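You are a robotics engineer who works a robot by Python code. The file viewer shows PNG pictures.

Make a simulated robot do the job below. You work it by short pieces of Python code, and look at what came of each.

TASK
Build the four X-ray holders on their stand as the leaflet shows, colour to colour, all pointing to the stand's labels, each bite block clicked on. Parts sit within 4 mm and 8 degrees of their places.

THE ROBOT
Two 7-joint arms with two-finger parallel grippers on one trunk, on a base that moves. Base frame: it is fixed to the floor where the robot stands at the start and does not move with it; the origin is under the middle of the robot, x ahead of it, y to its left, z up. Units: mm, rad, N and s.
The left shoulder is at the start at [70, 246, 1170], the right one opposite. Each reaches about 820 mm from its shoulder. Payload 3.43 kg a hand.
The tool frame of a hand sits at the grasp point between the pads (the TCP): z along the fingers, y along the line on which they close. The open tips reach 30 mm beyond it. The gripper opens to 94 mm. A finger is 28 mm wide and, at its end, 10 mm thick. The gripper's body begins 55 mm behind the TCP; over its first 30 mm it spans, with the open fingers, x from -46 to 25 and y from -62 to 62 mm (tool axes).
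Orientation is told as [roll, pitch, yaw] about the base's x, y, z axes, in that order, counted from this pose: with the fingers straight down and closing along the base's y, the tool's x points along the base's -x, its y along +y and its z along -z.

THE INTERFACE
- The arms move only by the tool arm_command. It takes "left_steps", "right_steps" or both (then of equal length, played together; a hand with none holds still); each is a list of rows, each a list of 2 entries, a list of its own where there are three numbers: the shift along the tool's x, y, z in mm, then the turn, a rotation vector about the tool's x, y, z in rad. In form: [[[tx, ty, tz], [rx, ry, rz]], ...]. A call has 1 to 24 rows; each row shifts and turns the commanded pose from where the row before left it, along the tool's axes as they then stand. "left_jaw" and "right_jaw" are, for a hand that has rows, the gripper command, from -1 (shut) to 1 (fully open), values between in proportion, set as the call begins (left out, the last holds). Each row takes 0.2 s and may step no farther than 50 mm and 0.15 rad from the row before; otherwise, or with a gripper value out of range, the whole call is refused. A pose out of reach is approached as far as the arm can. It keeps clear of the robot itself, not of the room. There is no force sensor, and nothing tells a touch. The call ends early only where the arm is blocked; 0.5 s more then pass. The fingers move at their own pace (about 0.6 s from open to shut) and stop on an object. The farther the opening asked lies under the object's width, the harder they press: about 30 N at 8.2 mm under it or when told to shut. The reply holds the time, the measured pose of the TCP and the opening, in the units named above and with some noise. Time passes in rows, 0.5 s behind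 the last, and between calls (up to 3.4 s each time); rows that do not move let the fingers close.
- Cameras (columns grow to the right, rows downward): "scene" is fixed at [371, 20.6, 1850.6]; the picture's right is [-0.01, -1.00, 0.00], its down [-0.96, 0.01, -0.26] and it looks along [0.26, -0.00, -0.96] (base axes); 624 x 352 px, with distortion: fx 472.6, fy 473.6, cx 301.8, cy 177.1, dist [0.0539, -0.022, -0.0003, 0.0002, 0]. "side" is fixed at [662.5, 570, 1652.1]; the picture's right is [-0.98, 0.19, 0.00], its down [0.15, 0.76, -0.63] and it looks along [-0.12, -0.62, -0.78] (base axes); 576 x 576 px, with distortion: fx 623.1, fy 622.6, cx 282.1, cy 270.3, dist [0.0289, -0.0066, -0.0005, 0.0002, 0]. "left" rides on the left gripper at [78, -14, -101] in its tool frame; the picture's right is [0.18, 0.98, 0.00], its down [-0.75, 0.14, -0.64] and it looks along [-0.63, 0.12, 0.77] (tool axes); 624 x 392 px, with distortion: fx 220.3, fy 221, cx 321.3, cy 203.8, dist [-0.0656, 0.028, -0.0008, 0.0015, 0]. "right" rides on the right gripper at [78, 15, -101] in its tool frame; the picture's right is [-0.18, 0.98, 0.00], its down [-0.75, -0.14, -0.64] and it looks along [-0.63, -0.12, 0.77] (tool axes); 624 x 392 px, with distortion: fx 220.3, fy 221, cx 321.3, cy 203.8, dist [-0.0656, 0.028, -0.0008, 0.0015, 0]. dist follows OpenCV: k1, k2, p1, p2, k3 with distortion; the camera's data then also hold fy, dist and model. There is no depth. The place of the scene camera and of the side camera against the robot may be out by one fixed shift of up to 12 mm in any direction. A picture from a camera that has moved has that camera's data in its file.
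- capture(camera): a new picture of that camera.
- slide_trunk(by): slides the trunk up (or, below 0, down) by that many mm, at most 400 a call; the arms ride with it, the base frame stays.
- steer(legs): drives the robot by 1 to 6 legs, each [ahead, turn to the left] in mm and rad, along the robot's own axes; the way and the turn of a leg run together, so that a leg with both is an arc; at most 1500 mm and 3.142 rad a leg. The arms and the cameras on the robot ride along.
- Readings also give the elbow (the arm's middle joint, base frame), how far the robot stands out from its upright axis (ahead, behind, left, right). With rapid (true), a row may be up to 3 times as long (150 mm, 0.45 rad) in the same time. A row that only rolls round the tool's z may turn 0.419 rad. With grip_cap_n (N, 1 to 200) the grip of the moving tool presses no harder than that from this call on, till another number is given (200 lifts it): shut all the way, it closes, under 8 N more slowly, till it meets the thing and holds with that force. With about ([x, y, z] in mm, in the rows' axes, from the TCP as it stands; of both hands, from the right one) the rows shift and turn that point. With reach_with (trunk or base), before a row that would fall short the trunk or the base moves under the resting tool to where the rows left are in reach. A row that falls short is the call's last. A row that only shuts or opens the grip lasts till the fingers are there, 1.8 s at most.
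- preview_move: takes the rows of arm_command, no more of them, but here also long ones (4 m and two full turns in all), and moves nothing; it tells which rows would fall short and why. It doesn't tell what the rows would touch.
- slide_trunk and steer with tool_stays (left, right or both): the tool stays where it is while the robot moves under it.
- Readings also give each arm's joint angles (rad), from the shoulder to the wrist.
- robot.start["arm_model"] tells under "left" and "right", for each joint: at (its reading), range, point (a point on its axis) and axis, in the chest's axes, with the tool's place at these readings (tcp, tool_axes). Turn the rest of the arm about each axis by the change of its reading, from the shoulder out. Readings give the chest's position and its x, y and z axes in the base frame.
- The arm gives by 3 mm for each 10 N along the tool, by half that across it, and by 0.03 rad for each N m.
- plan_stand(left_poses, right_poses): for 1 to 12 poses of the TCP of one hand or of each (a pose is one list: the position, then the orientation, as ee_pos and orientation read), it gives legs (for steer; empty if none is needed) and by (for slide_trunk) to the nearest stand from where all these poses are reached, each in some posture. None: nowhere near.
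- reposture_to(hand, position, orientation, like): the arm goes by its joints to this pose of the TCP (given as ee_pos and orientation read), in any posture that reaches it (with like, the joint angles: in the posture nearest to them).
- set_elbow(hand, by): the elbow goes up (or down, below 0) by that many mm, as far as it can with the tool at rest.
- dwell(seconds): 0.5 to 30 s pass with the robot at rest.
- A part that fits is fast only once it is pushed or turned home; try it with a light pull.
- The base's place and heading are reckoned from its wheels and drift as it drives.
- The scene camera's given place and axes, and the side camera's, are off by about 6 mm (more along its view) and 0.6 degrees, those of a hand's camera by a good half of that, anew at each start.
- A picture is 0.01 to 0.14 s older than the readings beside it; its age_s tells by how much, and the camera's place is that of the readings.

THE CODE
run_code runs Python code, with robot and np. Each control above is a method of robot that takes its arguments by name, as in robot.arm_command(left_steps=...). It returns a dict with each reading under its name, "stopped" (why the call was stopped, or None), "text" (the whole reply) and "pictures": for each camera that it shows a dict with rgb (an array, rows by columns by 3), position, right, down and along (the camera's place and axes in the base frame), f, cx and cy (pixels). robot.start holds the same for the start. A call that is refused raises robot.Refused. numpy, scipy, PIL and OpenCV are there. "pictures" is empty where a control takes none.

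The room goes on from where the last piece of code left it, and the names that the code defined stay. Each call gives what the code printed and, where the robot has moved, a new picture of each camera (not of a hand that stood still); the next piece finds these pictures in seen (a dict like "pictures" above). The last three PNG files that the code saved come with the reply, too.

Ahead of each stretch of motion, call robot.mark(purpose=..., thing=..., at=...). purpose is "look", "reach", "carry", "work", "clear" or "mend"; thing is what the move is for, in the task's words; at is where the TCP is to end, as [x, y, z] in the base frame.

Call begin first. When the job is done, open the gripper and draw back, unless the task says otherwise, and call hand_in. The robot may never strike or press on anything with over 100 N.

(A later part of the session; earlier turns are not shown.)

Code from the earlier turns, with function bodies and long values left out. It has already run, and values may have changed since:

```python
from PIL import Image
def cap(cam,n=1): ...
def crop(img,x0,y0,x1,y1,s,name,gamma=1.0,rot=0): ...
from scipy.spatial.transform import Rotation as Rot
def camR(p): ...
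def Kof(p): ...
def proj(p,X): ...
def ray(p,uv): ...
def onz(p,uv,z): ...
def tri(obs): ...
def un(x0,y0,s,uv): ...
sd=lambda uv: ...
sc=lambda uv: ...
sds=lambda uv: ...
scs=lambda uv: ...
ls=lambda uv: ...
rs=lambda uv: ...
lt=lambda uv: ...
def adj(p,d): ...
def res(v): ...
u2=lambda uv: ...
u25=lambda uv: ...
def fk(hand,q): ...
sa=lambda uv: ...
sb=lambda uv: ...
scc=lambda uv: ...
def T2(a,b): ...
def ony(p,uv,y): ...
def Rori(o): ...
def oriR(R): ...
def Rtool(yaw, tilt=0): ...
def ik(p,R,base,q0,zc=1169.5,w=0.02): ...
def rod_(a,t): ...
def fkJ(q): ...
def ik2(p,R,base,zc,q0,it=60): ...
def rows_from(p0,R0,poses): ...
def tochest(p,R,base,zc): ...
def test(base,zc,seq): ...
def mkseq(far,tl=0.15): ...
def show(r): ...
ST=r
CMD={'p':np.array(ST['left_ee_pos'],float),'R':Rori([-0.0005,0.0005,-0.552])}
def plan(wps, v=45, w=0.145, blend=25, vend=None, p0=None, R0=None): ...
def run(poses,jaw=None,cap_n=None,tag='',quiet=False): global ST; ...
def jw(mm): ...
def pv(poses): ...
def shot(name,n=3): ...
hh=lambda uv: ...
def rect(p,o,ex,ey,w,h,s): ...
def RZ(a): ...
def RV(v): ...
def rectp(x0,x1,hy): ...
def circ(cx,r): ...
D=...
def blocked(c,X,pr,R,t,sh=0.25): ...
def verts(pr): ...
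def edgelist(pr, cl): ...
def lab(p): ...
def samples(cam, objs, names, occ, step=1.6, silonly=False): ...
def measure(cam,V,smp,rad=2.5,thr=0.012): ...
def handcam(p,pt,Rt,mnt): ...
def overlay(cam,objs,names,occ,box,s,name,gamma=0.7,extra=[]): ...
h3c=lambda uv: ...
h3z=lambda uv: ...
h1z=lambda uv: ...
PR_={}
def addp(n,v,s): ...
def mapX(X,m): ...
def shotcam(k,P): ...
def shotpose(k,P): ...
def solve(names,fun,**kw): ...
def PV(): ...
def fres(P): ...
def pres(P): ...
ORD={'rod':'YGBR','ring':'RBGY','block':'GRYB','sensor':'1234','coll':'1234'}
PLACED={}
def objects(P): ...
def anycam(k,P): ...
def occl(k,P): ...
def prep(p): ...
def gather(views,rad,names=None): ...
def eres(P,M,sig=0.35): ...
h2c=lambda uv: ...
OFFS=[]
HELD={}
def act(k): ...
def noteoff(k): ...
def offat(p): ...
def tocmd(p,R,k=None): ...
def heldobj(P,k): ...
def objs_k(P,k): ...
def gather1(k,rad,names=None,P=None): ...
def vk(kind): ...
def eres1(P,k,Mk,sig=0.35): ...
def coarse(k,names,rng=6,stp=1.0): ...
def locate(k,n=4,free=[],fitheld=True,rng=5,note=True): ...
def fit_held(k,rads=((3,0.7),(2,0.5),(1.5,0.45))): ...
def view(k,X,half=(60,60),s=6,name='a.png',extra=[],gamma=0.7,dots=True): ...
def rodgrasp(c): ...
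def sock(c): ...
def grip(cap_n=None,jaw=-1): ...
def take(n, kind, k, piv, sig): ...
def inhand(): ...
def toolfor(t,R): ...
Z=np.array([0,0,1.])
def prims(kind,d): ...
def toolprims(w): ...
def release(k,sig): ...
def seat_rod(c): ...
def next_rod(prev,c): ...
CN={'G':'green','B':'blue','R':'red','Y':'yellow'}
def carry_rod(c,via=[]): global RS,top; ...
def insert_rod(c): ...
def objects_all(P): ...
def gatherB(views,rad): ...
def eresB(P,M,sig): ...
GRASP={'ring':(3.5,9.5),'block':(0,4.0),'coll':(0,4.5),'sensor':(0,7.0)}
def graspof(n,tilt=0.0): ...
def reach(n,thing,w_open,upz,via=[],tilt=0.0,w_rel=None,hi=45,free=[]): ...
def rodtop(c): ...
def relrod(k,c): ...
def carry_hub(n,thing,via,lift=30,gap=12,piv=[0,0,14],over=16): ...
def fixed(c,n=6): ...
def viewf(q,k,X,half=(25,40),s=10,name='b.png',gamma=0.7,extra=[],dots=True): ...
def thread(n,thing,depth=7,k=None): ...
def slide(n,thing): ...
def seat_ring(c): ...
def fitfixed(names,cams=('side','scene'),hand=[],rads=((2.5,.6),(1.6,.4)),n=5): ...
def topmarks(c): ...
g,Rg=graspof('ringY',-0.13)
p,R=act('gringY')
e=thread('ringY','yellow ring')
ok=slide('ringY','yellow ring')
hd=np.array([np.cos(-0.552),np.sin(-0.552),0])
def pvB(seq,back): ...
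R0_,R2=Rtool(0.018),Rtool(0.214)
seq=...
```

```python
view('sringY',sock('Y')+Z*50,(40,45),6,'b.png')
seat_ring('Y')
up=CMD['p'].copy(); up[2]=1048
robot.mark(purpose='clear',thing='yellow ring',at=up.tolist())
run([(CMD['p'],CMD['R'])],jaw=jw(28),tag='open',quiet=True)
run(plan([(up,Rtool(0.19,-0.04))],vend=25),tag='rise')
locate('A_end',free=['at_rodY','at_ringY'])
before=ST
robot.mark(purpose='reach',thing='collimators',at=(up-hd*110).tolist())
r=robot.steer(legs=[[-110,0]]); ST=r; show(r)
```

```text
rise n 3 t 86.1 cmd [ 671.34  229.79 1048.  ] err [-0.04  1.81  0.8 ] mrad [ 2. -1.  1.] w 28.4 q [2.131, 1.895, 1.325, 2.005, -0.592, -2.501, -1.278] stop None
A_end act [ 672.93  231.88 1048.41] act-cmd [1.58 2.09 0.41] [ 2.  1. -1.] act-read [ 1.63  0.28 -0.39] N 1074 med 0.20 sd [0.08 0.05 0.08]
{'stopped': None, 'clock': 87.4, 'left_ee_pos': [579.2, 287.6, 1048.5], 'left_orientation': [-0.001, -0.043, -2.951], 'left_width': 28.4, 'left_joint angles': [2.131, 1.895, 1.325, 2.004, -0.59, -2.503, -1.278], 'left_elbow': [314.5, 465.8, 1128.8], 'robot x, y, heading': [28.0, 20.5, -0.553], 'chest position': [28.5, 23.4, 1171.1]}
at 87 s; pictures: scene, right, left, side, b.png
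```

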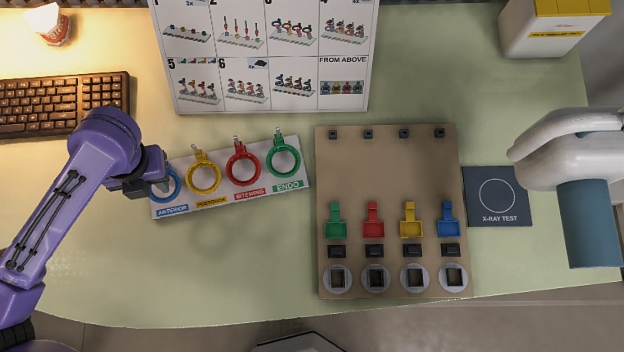

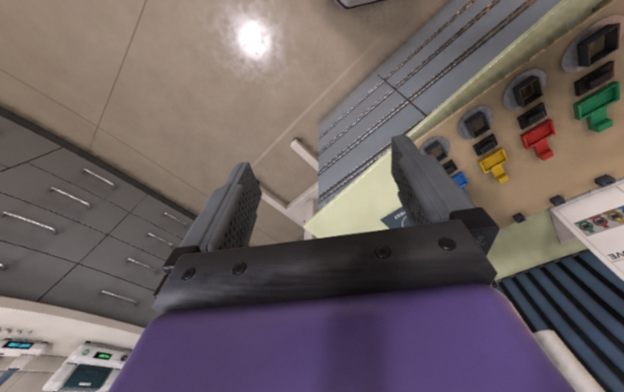

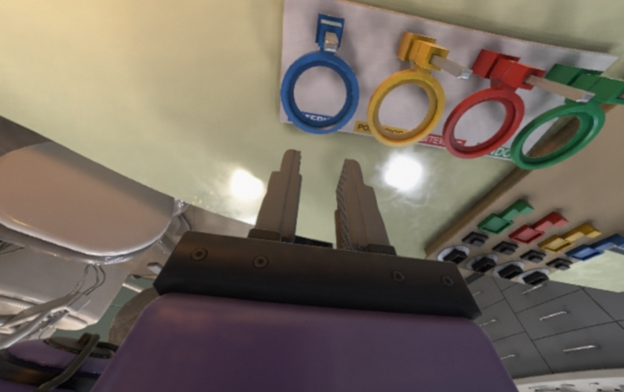

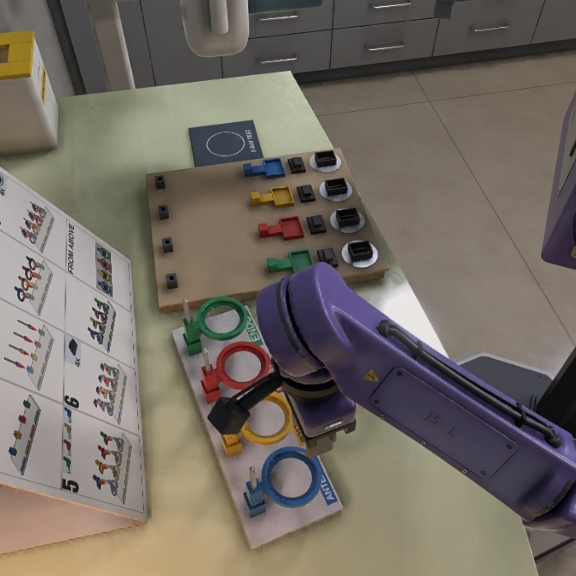

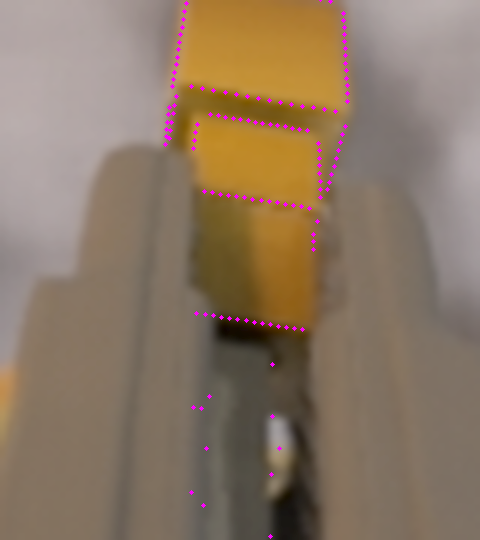

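```python
dB=np.array(ST['left_ee_pos'])-np.array(before['left_ee_pos']); dB[2]=0; print(dB)
CMD['p']=CMD['p']+dB
o=OFFS[-1]; OFFS_A=list(OFFS); OFFS.clear(); OFFS.append((CMD['p'].copy(),o[1],o[2],'tmp'))
for c in 'BYRG':
    v=PR_['at_rod'+c]; v[1]=np.r_[sock(c)[:2],882.55,PV()['stand'][3],0,0]; v[0]=v[1].copy(); v[2]=np.array([.3,.3,.2,.015,.012,.012])
    v=PR_['at_ring'+c]; v[1]=np.r_[sock(c)[:2],882.55+46.5,PV()['stand'][3],0,-0.02]; v[0]=v[1].copy(); v[2]=np.array([.7,.7,1.0,.04,.025,.03])
PL=['at_rod'+c for c in 'BYRG']+['at_ring'+c for c in 'BYRG']
locate('B0',n=6,free=PL,rng=7); OFFS.pop(0)
Q=fitfixed([n[3:] for n in PL],cams=('scene',),hand=['B0','A_end'])
view('B0',sock('Y')+[-10,-40,60],(190,90),4);
```

```text
[-92.1  56.    0. ]
B0 act [ 581.11  288.83 1046.26] act-cmd [ 1.86  3.04 -1.74] [ 1.  0. -0.] act-read [ 1.91  1.23 -2.24] N 1523 med 0.21 sd [0.09 0.05 0.12]
rodB [-0.22 -0.06 -0.45] yaw 0.1 tilt [-0.05 -0.4 ]
rodY [-0.39  0.29 -0.54] yaw -0.8 tilt [-0.05 -0.45]
rodR [-0.09  0.44 -0.78] yaw -1.2 tilt [ 0.28 -0.83]
rodG [-0.35  0.46 -0.49] yaw -0.2 tilt [ 0.48 -0.36]
ringB [-0.69  0.71 45.38] yaw 0.3 tilt [-0.19 -1.43]
ringY [-0.58  0.02 45.79] yaw -0.4 tilt [-0.2  -1.77]
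ringR [-0.69 -0.41 45.77] yaw -1.1 tilt [-0.97 -1.65]
ringG [-0.7  -0.89 45.59] yaw -0.7 tilt [-1.14 -1.39]
at 87 s; pictures: a.png
```

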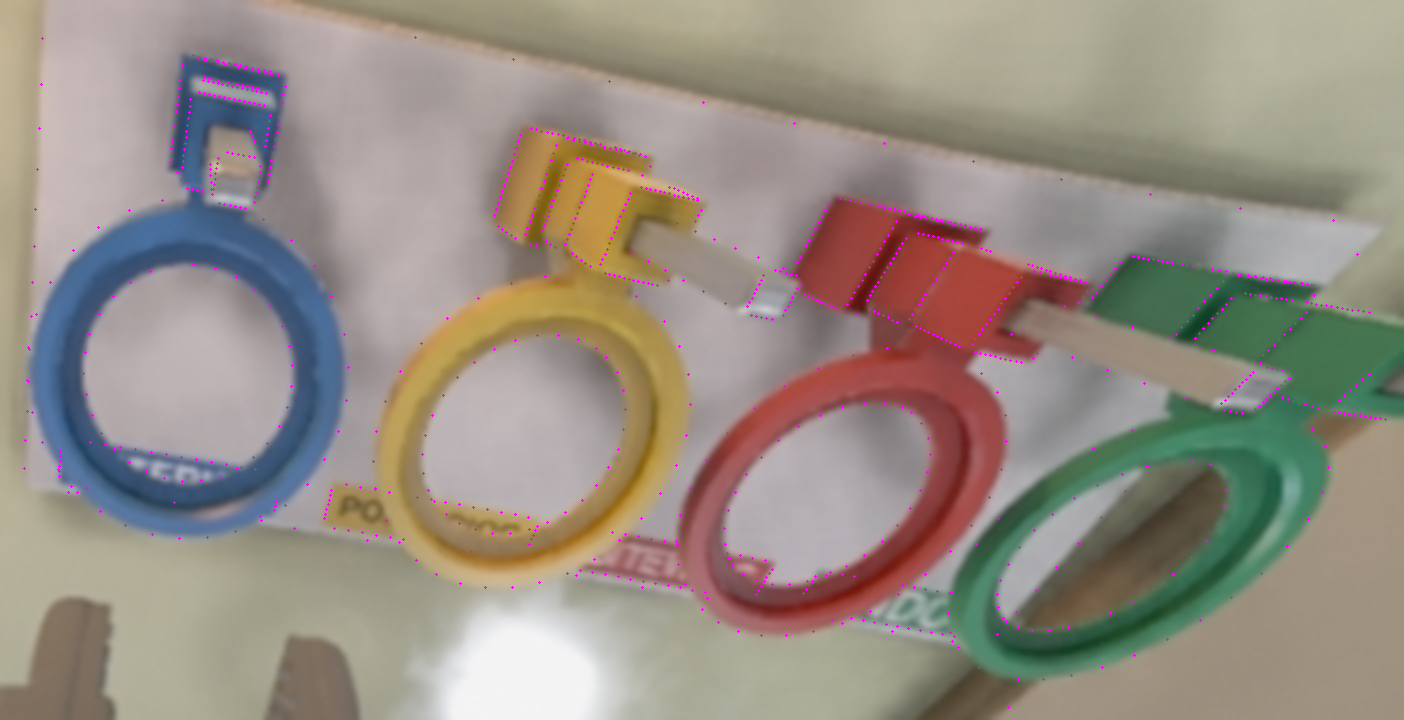

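```python
for n in PL:
    v=PR_[n]; v[1]=v[0].copy(); v[2]=v[2]*0.7
GRASP['coll']=(0,6.0)
def goto(n,thing,w_open,via=[],tilt=0.0,hi=45,free=[],rng=5):
    g,Rg=graspof(n,tilt); gp,gR=tocmd(g,Rg)
    ps=plan([(np.array(v,float),gR) for v in via]+[(gp+Z*hi,gR),(gp,gR)],blend=25,vend=10); t=pv(ps); assert 'every' in t,t
    robot.mark(purpose='reach',thing=thing,at=g.tolist())
    run(ps,jaw=jw(w_open),tag='reach '+n)
    locate('g'+n,free=[n]+free,rng=rng); g,Rg=graspof(n,tilt); p,R=act('g'+n); print('grasp point in tool',R.T@(g-p),'rot',Rot.from_matrix(R.T@Rg).as_rotvec()*1000)
for k in ['coll','sensor','block']:
    for c in ORD[k]: v=PR_[k+c]; v[1]=v[0].copy(); v[2]=np.array([.3,.3,.01])
goto('coll1','collimator',42,hi=50)
view('gcoll1',objects(PV())['coll1'][2]+Z*5,(75,60),6,gamma=0.6);
```

```text
reach coll1 n 12 t 90.3 cmd [422.34 -49.95 933.61] err [-4.34  4.25  0.29] mrad [ 4. -1.  3.] w 42.0 q [1.864, 0.876, 1.124, 2.265, -1.121, -1.531, -0.78] stop None
gcoll1 act [419.31 -45.48 930.42] act-cmd [-3.03  4.47 -3.19] [ -0. -11.   5.] act-read [ 1.31  0.22 -3.48] N 735 med 0.23 sd [0.04 0.03 0.1 ]
grasp point in tool [ 4.84  1.43 -1.39] rot [  1.46 -11.1    4.14]
at 90 s; pictures: scene, right, left, side, a.png
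```

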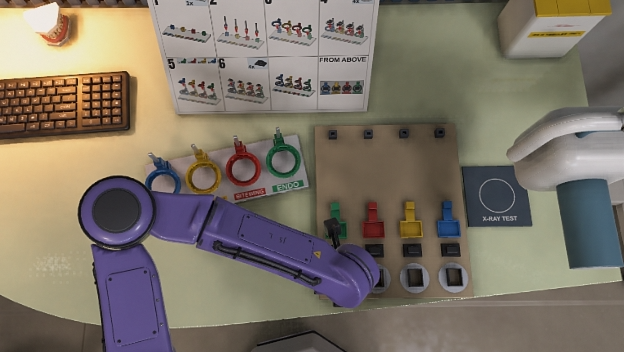

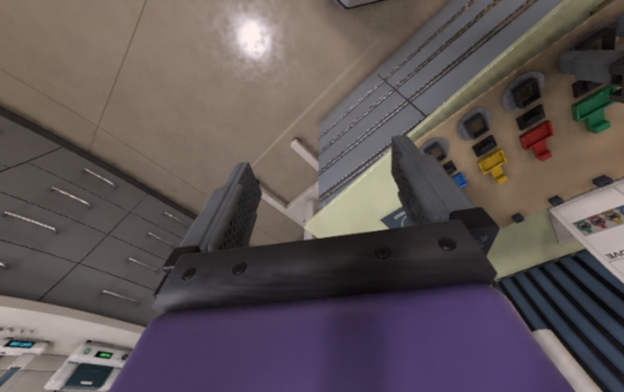

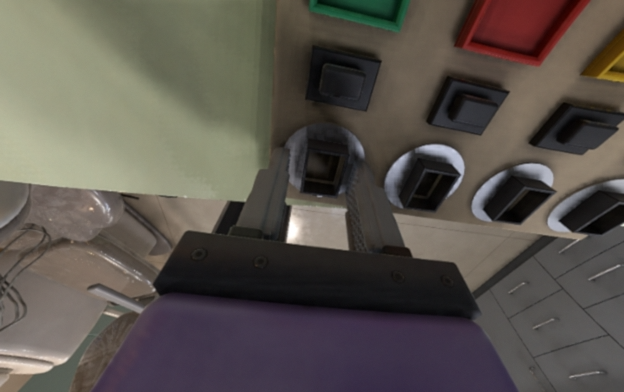

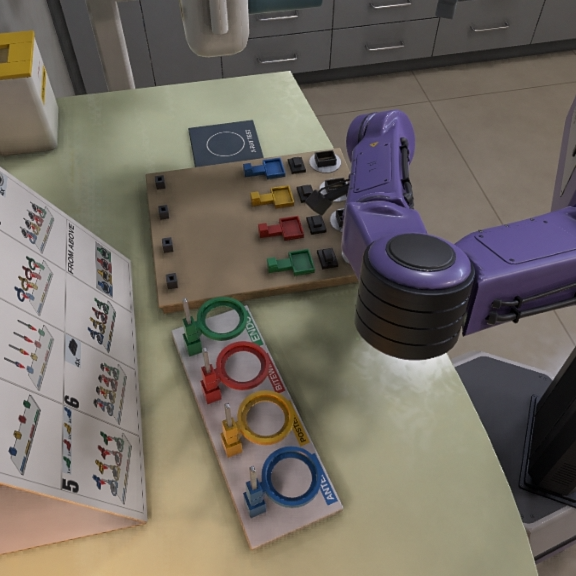

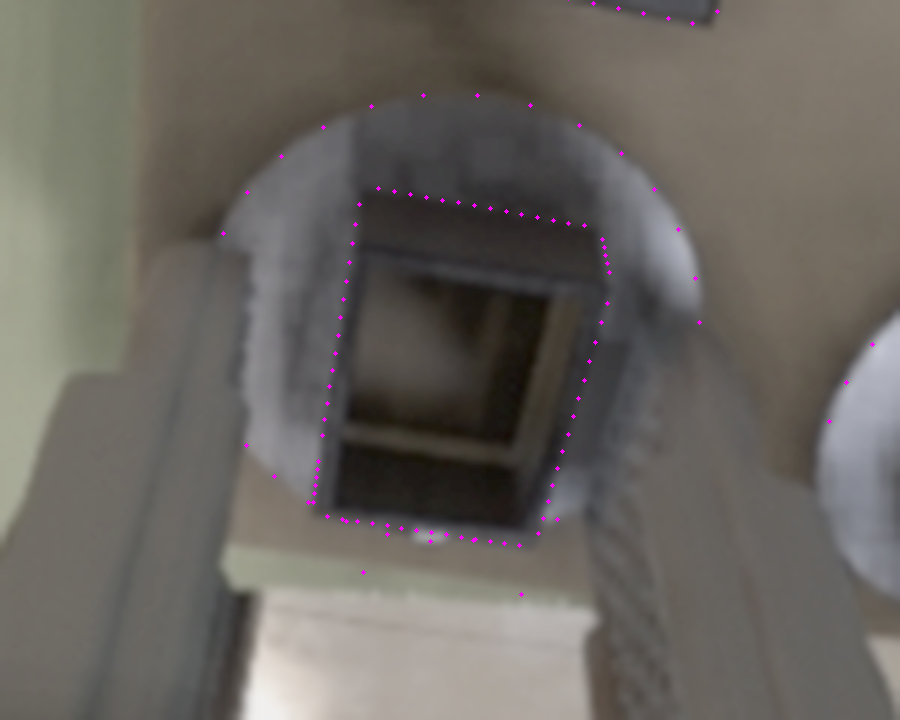

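```python
def centre(n,thing,tilt=0.0):
    g,Rg=graspof(n,tilt); gp,gR=tocmd(g,Rg,'g'+n)
    robot.mark(purpose='reach',thing=thing,at=g.tolist())
    run([(gp,gR)],tag='centre'); locate('g'+n,free=[n]); g,Rg=graspof(n,tilt); p,R=act('g'+n); print('grasp point in tool',R.T@(g-p),'rot',Rot.from_matrix(R.T@Rg).as_rotvec()*1000)
GRASP['coll']=(0,7.0)
centre('coll1','collimator')
def ringseat(c):
    _,R,t=objects(PV())['ring'+c]; return t+R@[-D['gc'],0,3.0],R
def seatpose(kind,c):
    if kind=='coll': t,R=ringseat(c)
    else: _,R,t=objects(PV())['block'+c]; t=t+R@[(D['bt0']+D['bt1'])/2,0,FLOOR]
    return t,R
def relseat(k,c):
    t,R=seatpose(HELD['kind'],c); _,Rh,th=heldobj(PV(),k); e=R.T@(th-t); print('part - seat',e,'turn',(Rot.from_matrix(R.T@Rh).as_rotvec()*1000).round()); return e
def carry_flat(n,thing,c,where,via,lift=35,gap=14,over=25,piv=[0,0,10]):
    kind=objects(PV())[n][0]
    robot.mark(purpose='reach',thing=thing,at=CMD['p'].tolist())
    grip(); take(n,kind,'g'+n,piv,[.4,.3,.3,.003,.005,.006])
    t,R=seatpose(kind,c); hp,hR=tocmd(*toolfor(t+Z*gap,R))
    robot.mark(purpose='carry',thing=thing+' into the '+CN[c]+' '+where,at=hp.tolist())
    wps=[(CMD['p']+Z*lift,CMD['R'])]+[(np.array(v[:3],float),CMD['R'] if len(v)>3 else hR) for v in via]+[(hp+Z*over,hR),(hp,hR)]
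    ps=plan(wps,blend=22,vend=9); tx=pv(ps); assert 'every' in tx,tx
    run(ps,tag='hover '+n)
    locate('p'+n,free=[('at_ring' if kind=='coll' else 'at_block')+c]); relseat('p'+n,c)
    view('p'+n,t+Z*10,(62,55) if kind=='coll' else (45,40),7 if kind=='coll' else 9,gamma=0.6)
carry_flat('coll1','collimator','B','ring',via=[],lift=60,over=35)
```

```text
centre n 1 t 91.0 cmd [427.18 -51.3  936.05] err [-3.68  2.7   1.05] mrad [-0.  2. -3.] w 42.0 q [1.866, 0.88, 1.133, 2.241, -1.087, -1.536, -0.82] stop None
gcoll1 act [425.18 -47.02 934.58] act-cmd [-2.01  4.28 -1.47] [ 0. -6. -1.] act-read [ 1.68  1.58 -2.52] N 754 med 0.23 sd [0.04 0.03 0.1 ]
grasp point in tool [-0.94 -0.46  1.72] rot [ -0.51   5.21 -12.11]
grip n 1 t 91.5 cmd [427.18 -51.3  936.05] err [-3.48  2.6   0.95] mrad [-0.  2. -3.] w 25.0 q [1.866, 0.88, 1.133, 2.241, -1.087, -1.536, -0.822] stop None
held at [-0.75  0.   38.72] pitch -5.2
hover coll1 n 14 t 94.9 cmd [600.72 295.97 984.73] err [-3.62  4.63  0.07] mrad [ 2. -2. -1.] w 25.0 q [2.166, 1.948, 1.131, 1.983, -0.967, -2.176, -1.543] stop None
pcoll1 act [599.13 300.97 983.78] act-cmd [-1.59  5.   -0.95] [ 1.  0. -2.] act-read [ 2.03  0.37 -1.02] N 1291 med 0.23 sd [0.03 0.03 0.07]
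  held [0.15 0.02 0.52] [-0. -0. -2.] N 51 med 0.24 sd [0.15 0.12 0.22]
part - seat [-2.17  3.04 16.72] turn [-6.  2. -5.]
at 95 s; pictures: scene, left, side, a.png
```

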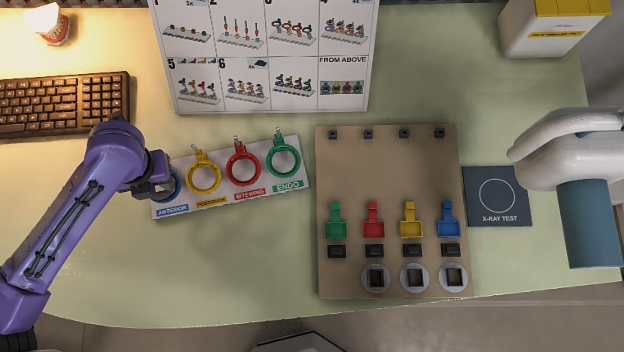

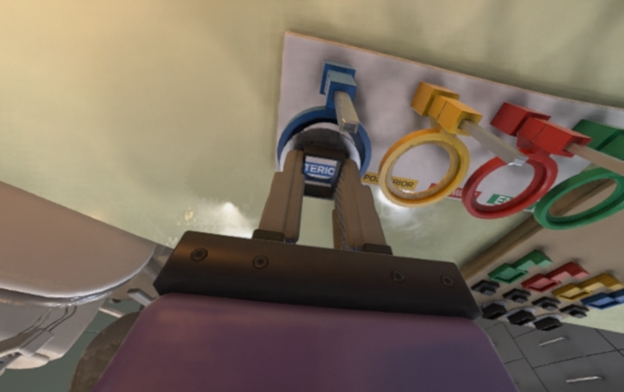

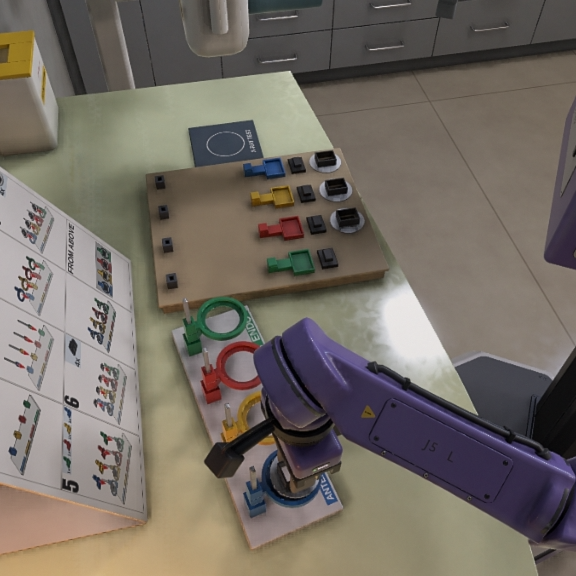

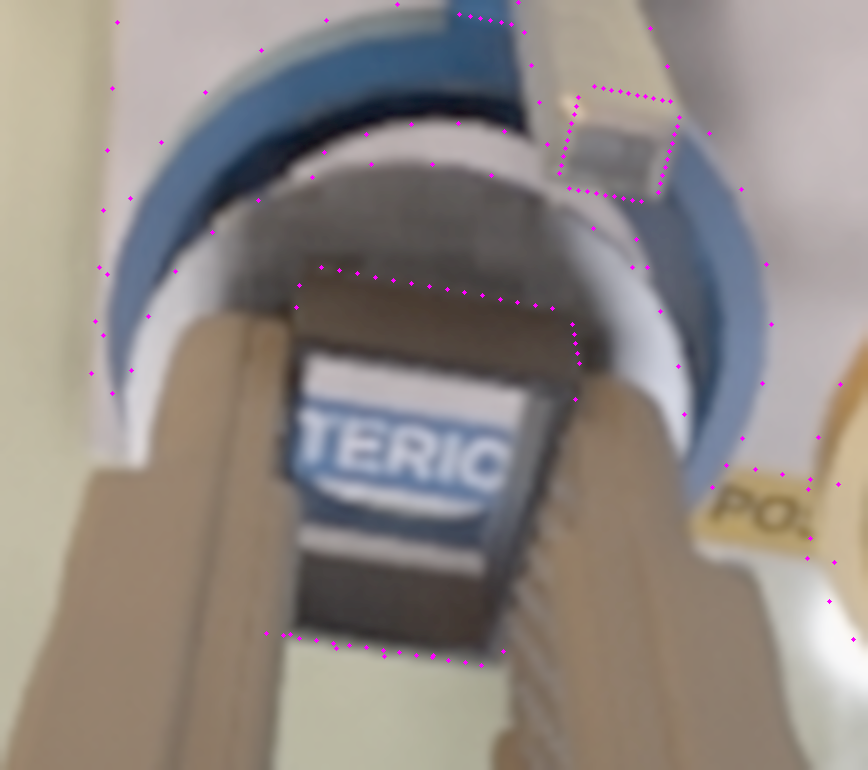

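```python
OFFS[:]=[o for o in OFFS if o[3]!='B0']
v=PR_['at_ringB']; print(v[0]-v[1])
for c in 'BYRG':
    v=PR_['at_ring'+c]; v[0]=v[1].copy(); v[2]=np.array([.15,.15,.1,.01,.004,.004])
def refit(k,free=[],rads=((2,0.4),(1.6,0.35))):
    st=list(objects(PV()))
    for rad,sg in rads:
        Mk=gather1(k,rad,st); solve(['d_'+k]+free,lambda P:eres1(P,k,Mk,sg),n=8)
    OFFS[:]=[o for o in OFFS if o[3]!=k]; print(noteoff(k)[1])
refit('pcoll1',['at_ringB']); v=PR_['at_ringB']; print(v[0]-v[1]); relseat('pcoll1','B')
a=view('B0',ringseat('B')[0],(48,48),8,None,gamma=0.6,dots=False,extra=[ringseat('B')[0]+ringseat('B')[1]@[r*np.cos(a),r*np.sin(a),z-3] for a in np.arange(8)*np.pi/4 for r,z in[(24.1,2),(29.3,3),(36,5)]])
b=view('pcoll1',ringseat('G')[0],(48,48),8,None,gamma=0.6)
Image.fromarray(np.hstack([a[:700],b[:700]])).save('a.png')
```

```text
[-0.11 -0.25 -1.23  0.    0.01 -0.  ]
[-1.59  5.01 -0.93]
[ 0.08 -0.18 -0.03  0.    0.   -0.  ]
part - seat [-2.41  3.02 15.54] turn [-1.  2. -7.]
at 95 s; pictures: a.png
```

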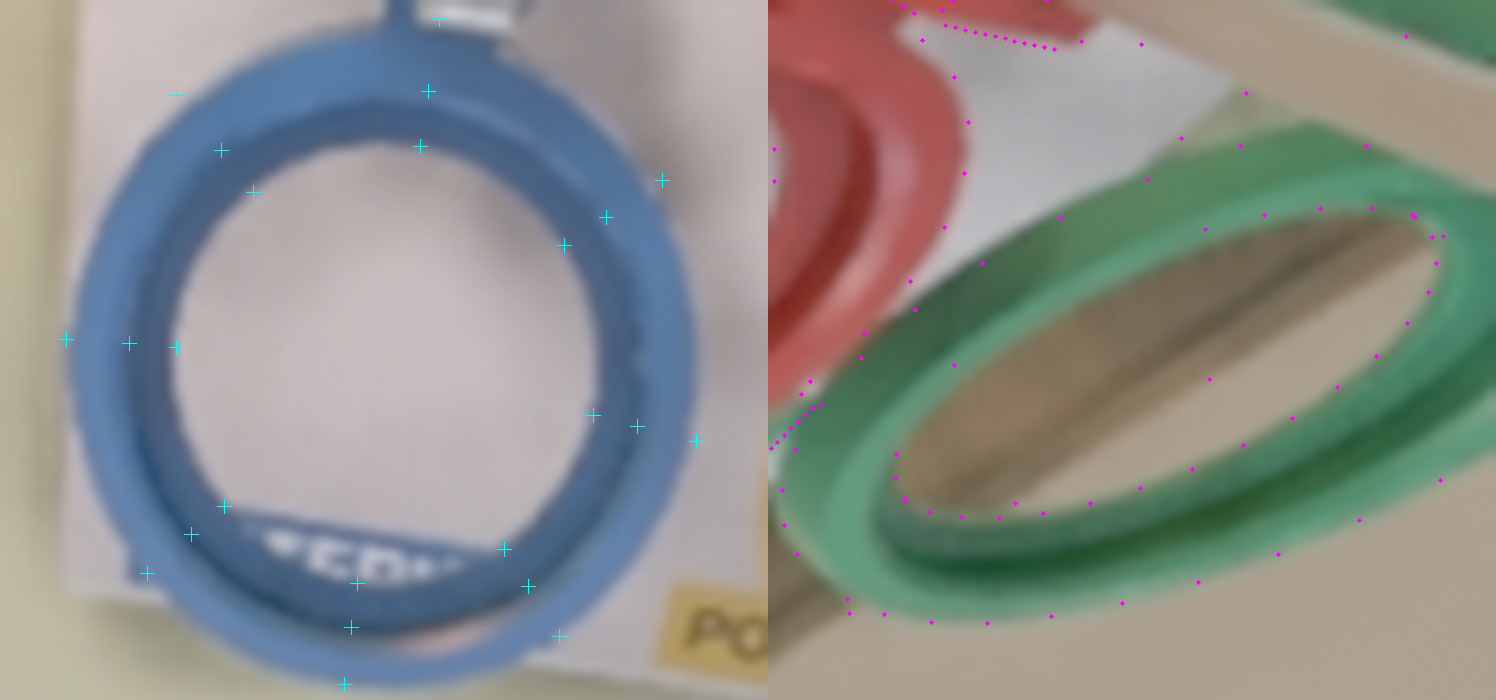

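```python
def setdown(n,thing,c,where,dz=-1.2,mid=8):
    t,R=seatpose(HELD['kind'],c); k='p'+n
    A=tocmd(*toolfor(t+Z*mid,R),k); B=tocmd(*toolfor(t+Z*dz,R),k)
    robot.mark(purpose='carry',thing=thing+' into the '+CN[c]+' '+where,at=B[0].tolist())
    run([A,(0.5*(A[0]+B[0]),A[1]),(0.15*A[0]+0.85*B[0],A[1]),B],tag='set '+n)
    locate('s'+n,free=[('at_ring' if HELD['kind']=='coll' else 'at_block')+c],note=False); return relseat('s'+n,c)
e=setdown('coll1','collimator','B','ring')
view('scoll1',ringseat('B')[0],(62,55),7,gamma=0.6,dots=False);
```

```text
set coll1 n 4 t 96.3 cmd [604.09 293.57 968.07] err [-1.69  2.23  1.83] mrad [ 3. -3.  2.] w 25.0 q [2.173, 1.937, 1.08, 1.97, -1.023, -2.112, -1.569] stop None
scoll1 act [603.14 297.99 969.51] act-cmd [-0.96  4.43  1.44] [2. 0. 1.] act-read [ 0.74  2.19 -0.39] N 1224 med 0.22 sd [0.02 0.03 0.06]
  held [-0.4   0.18  0.48] [ 0. -0.  1.] N 32 med 0.26 sd [0.2  0.15 0.25]
part - seat [ 0.09 -0.97  1.24] turn [7. 2. 5.]
at 96 s; pictures: scene, left, side, a.png
```

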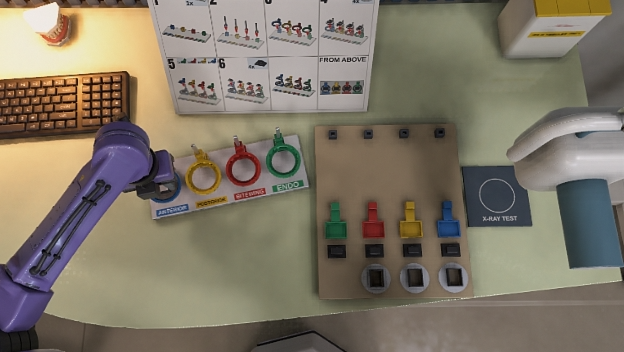

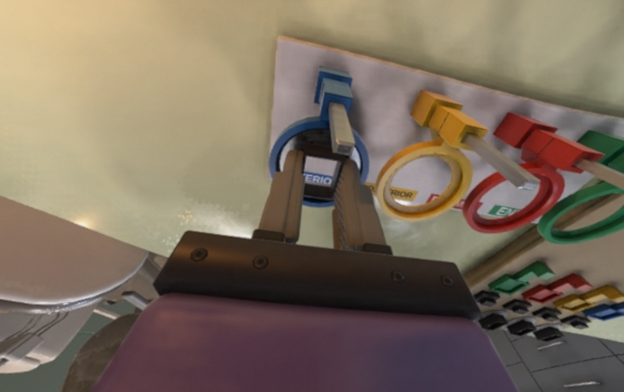

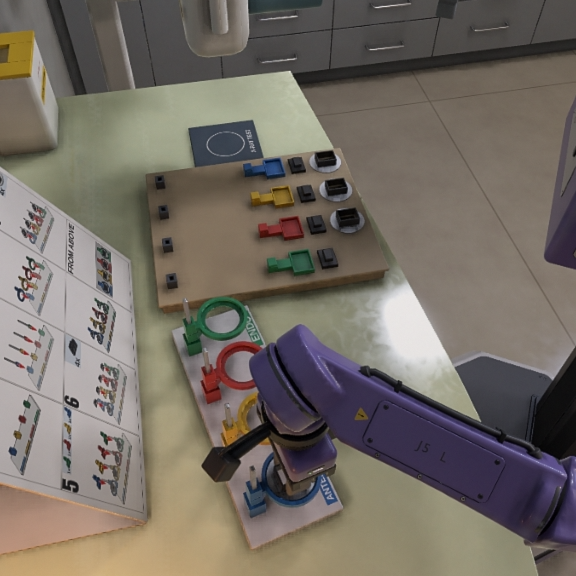

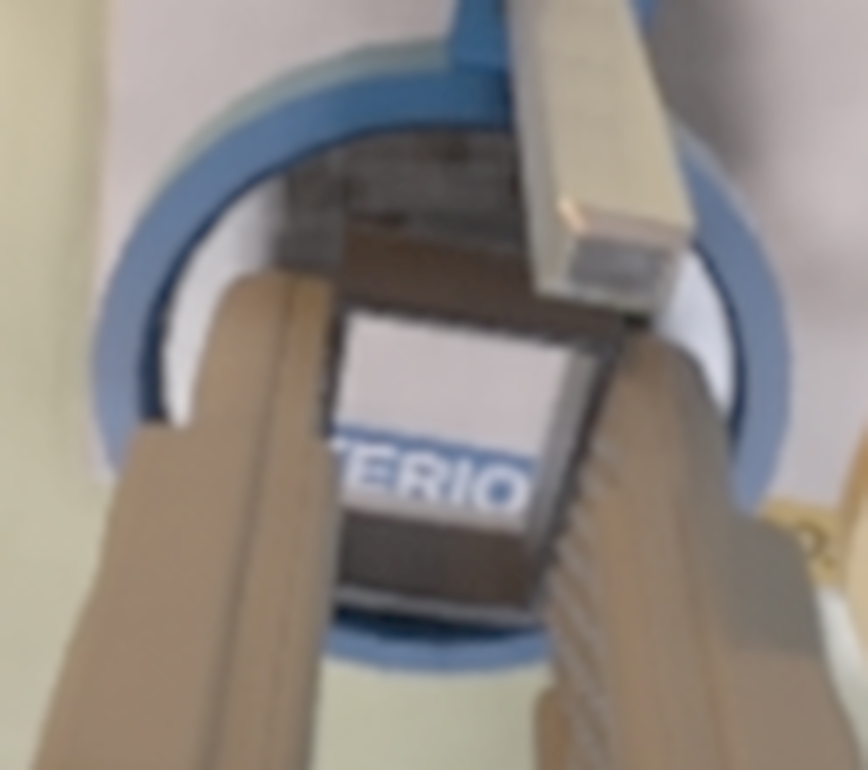

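```python
def seat_flat(c):
    kind=HELD['kind']; t,R=seatpose(kind,c); yaw=np.arctan2(R[1,0],R[0,0]); rv=Rot.from_matrix(R@RZ(-yaw)).as_rotvec()
    addp('at_'+kind+c,[*t,yaw,rv[0],rv[1]],[.8,.8,1.5,.04,.03,.03]); PLACED[kind+c]=kind; HELD.clear()
def report(names):
    P=PV()
    for n in names:
        kind=PLACED[n]; t,R=seatpose(kind,n[-1]); _,Ro,to=objects(P)[n]; print(n,'vs seat',R.T@(to-t),'deg',np.degrees(Rot.from_matrix(R.T@Ro).as_rotvec()).round(1))
seat_flat('B')
reach('coll2','collimator',42,1005,via=[[540,160,1005]],w_rel=33,hi=45)
Q=fitfixed(['collB'],cams=('side','scene')); report(['collB'])
a=viewf(Q['side'],'gcoll2',ringseat('B')[0],(50,40),7,None,dots=False); b=viewf(Q['side'],'gcoll2',ringseat('B')[0],(50,40),7,None)
Image.fromarray(np.hstack([a,b])).save('a.png')
```

```text
reach coll2 n 15 t 100.4 cmd [ 428.1  -126.19  935.16] err [-2.1   5.39  1.64] mrad [ 3. -2. -2.] w 41.9 q [1.88, 0.595, 1.127, 2.011, -1.014, -1.456, -0.822] stop None
gcoll2 act [ 427.16 -120.81  933.9 ] act-cmd [-0.94  5.38 -1.26] [ 4. -8. -1.] act-read [ 1.16 -0.01 -2.9 ] N 794 med 0.25 sd [0.03 0.03 0.06]
grasp point in tool [-1.68  0.81  1.03] rot [-3.97  0.54  2.68]
collB [-47.01  -0.37  49.82] yaw 1.4 tilt [ 0.03 -1.64]
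collB vs seat [ 0.37 -1.01  2.84] deg [0.5 0.1 0.9]
at 100 s; pictures: scene, left, side, a.png
```

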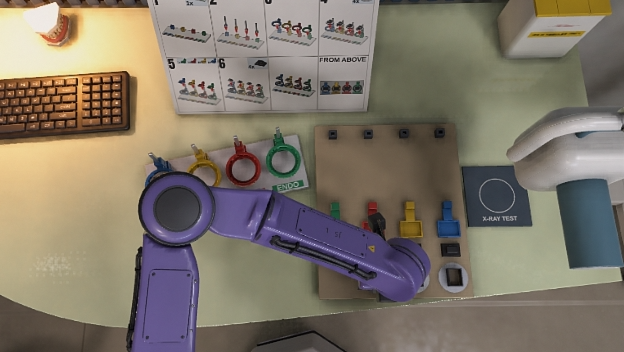

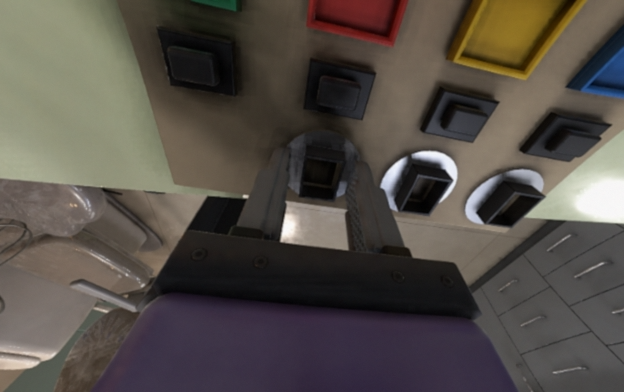

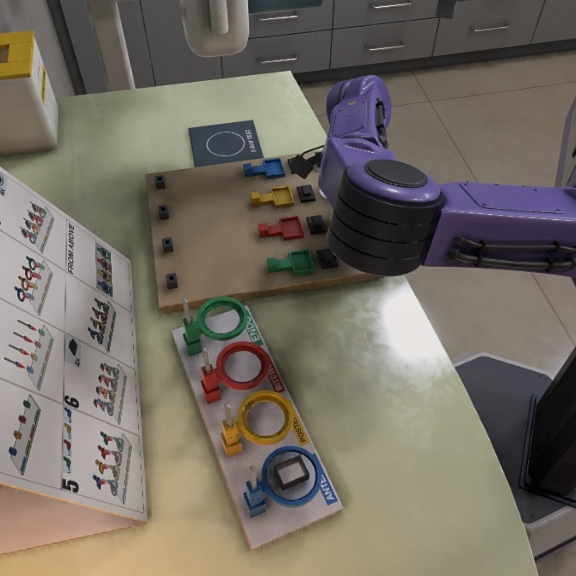

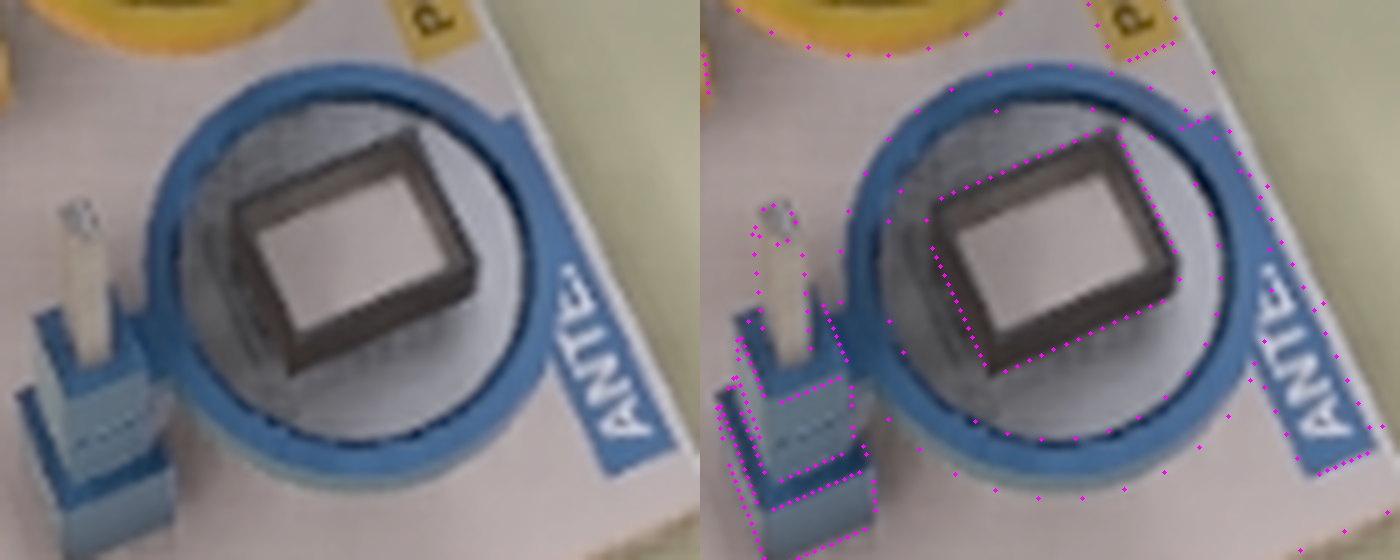

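```python
def ringmarks(c,L,angs):
    _,R,t=objects(PV())['ring'+c]; return [t+R@[-D['gc']+r*np.cos(a),r*np.sin(a),z] for a in angs for r,z in L]
L=[(24.1,0),(24.1,2),(24.1,4),(29.3,4),(29.3,10),(35.5,10)]
a=view('scoll1',ringseat('R')[0],(60,50),8,None,gamma=0.7,dots=False,extra=ringmarks('R',L,[-1.9,-2.6,1.6]))
b=view('pcoll1',ringseat('G')[0],(60,50),8,None,gamma=0.7,dots=False,extra=ringmarks('G',L,[-1.9,-2.6,1.6]))
Image.fromarray(np.hstack([a[:760],b[:760]])).save('a.png')
```

```text
at 100 s; pictures: a.png
```

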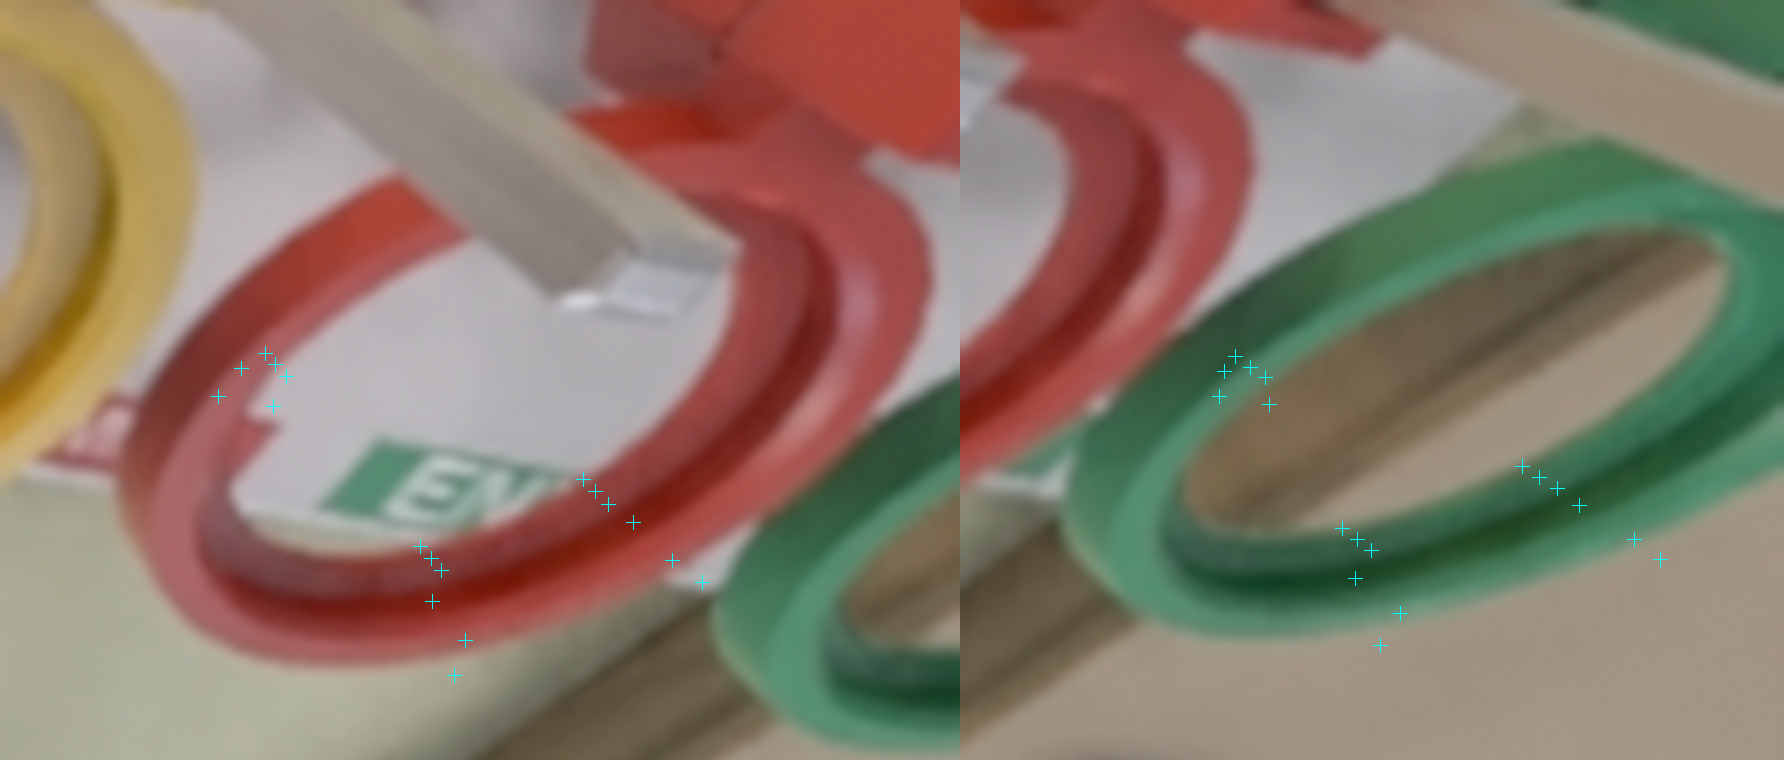

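```python
carry_flat('coll2','collimator','Y','ring',via=[],lift=60,over=35)
view('pcoll2',ringseat('B')[0],(60,55),8,'b.png',gamma=0.7,dots=False,extra=ringmarks('B',[(28.3,3.5),(28.3,7),(35.5,7)],[0.6,1.2,1.9,2.6]));
```

```text
grip n 1 t 101.0 cmd [ 428.1  -126.19  935.16] err [-2.    5.59  1.44] mrad [ 3. -2. -2.] w 24.9 q [1.88, 0.595, 1.127, 2.011, -1.016, -1.456, -0.822] stop None
held at [-1.66  0.   38.03] pitch -0.5
hover coll2 n 14 t 104.4 cmd [622.01 214.94 983.4 ] err [-3.11  2.96 -0.  ] mrad [-1.  2. -5.] w 24.9 q [2.222, 1.695, 0.976, 1.955, -0.983, -1.997, -1.447] stop None
pcoll2 act [620.54 219.24 983.56] act-cmd [-1.47  4.29  0.16] [ 1.  3. -6.] act-read [1.64 1.34 0.16] N 1406 med 0.26 sd [0.02 0.02 0.03]
  held [-0.05  0.    0.42] [-0. -1. -2.] N 48 med 0.17 sd [0.15 0.13 0.23]
part - seat [ 0.29 -0.74 15.52] turn [  4.   2. -10.]
at 104 s; pictures: scene, left, side, a.png, b.png
```

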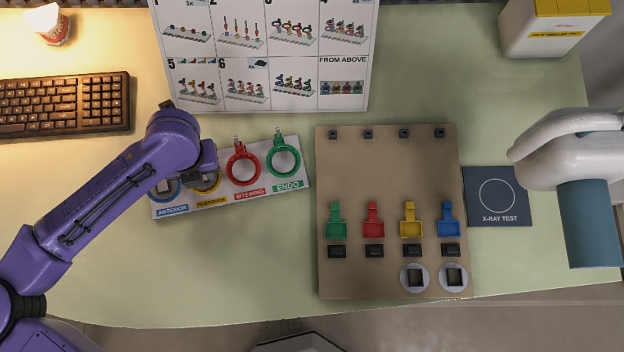

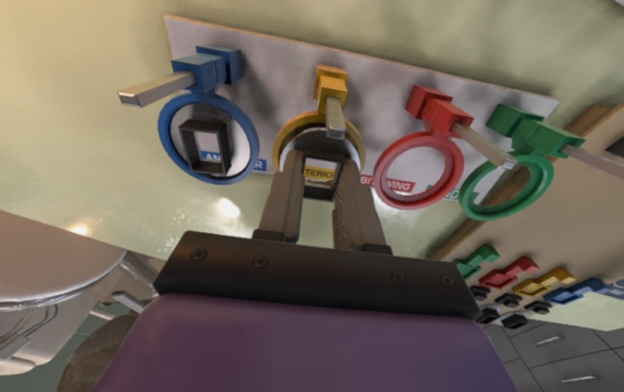

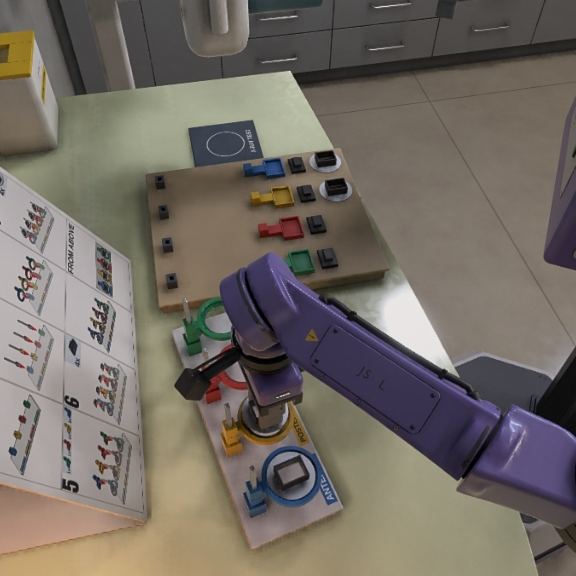

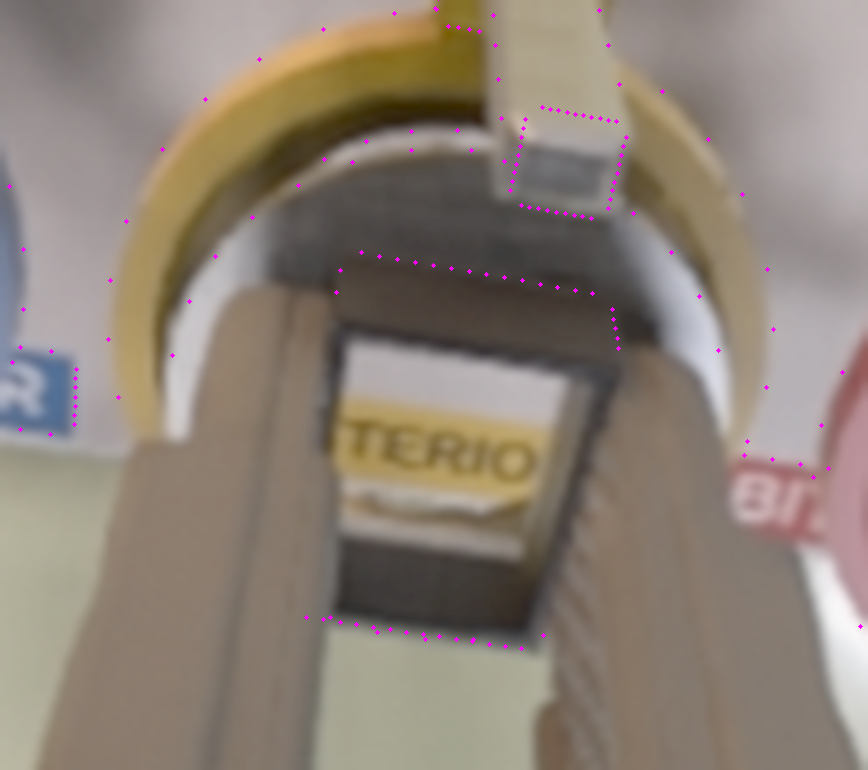

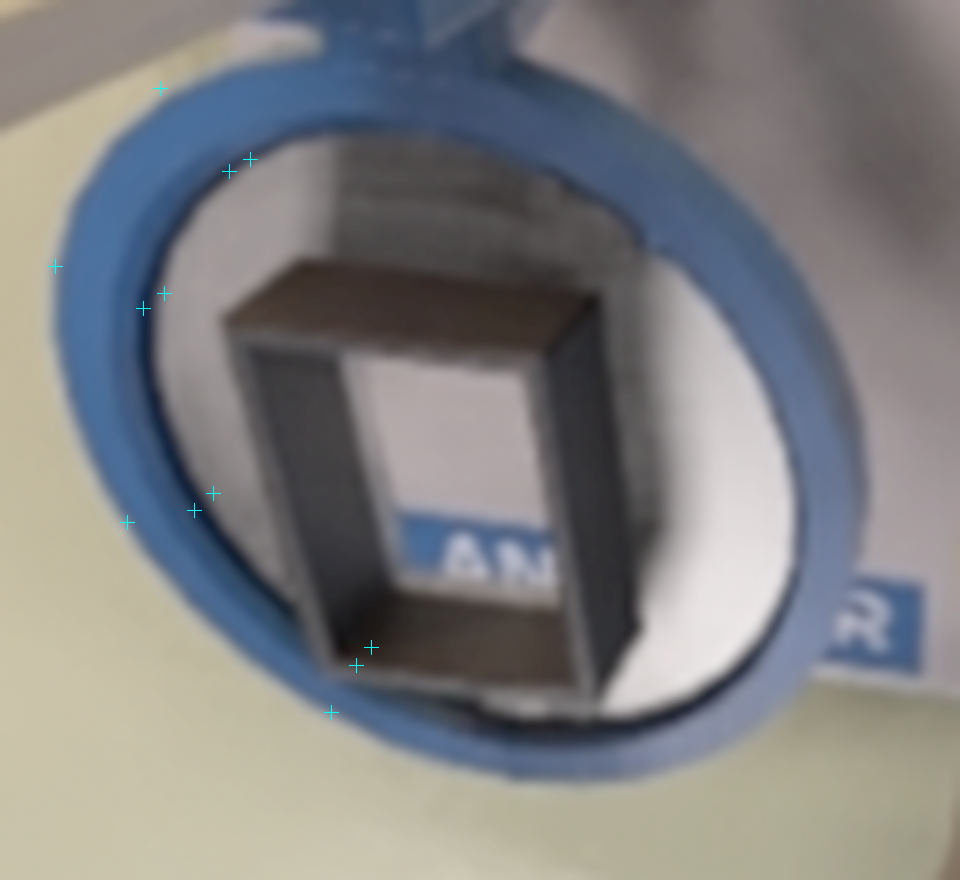

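```python
e=setdown('coll2','collimator','Y','ring',dz=0.0)
if np.abs(e[:2]).max()<1.6 and e[2]<2.2:
    seat_flat('Y'); reach('coll3','collimator',42,1005,via=[[550,90,1005]],w_rel=33,hi=45)
```

```text
set coll2 n 4 t 105.5 cmd [621.96 215.75 967.88] err [-3.46  3.45  0.62] mrad [ 2. -5.  2.] w 24.9 q [2.21, 1.705, 0.949, 1.96, -1.04, -1.937, -1.464] stop None
scoll2 act [620.74 220.32 969.  ] act-cmd [-1.22  4.58  1.12] [ 4. -3.  1.] act-read [2.24 1.12 0.5 ] N 1373 med 0.25 sd [0.02 0.02 0.03]
  held [-0.52 -0.14  0.59] [-0.  1.  0.] N 31 med 0.24 sd [0.19 0.2  0.25]
part - seat [0.16 0.28 1.28] turn [ 3. -1.  6.]
reach coll3 n 15 t 109.4 cmd [ 428.07 -202.08  934.24] err [-3.27  2.98  1.66] mrad [-2.  1.  0.] w 41.8 q [1.845, 0.339, 1.148, 1.731, -0.935, -1.431, -0.859] stop None
gcoll3 act [ 426.25 -198.13  933.16] act-cmd [-1.82  3.95 -1.08] [3. 1. 1.] act-read [ 1.45  0.97 -2.74] N 580 med 0.26 sd [0.03 0.04 0.05]
grasp point in tool [ 0.72 -1.57  0.29] rot [0.03 8.99 4.12]
at 109 s; pictures: scene, left, side
```

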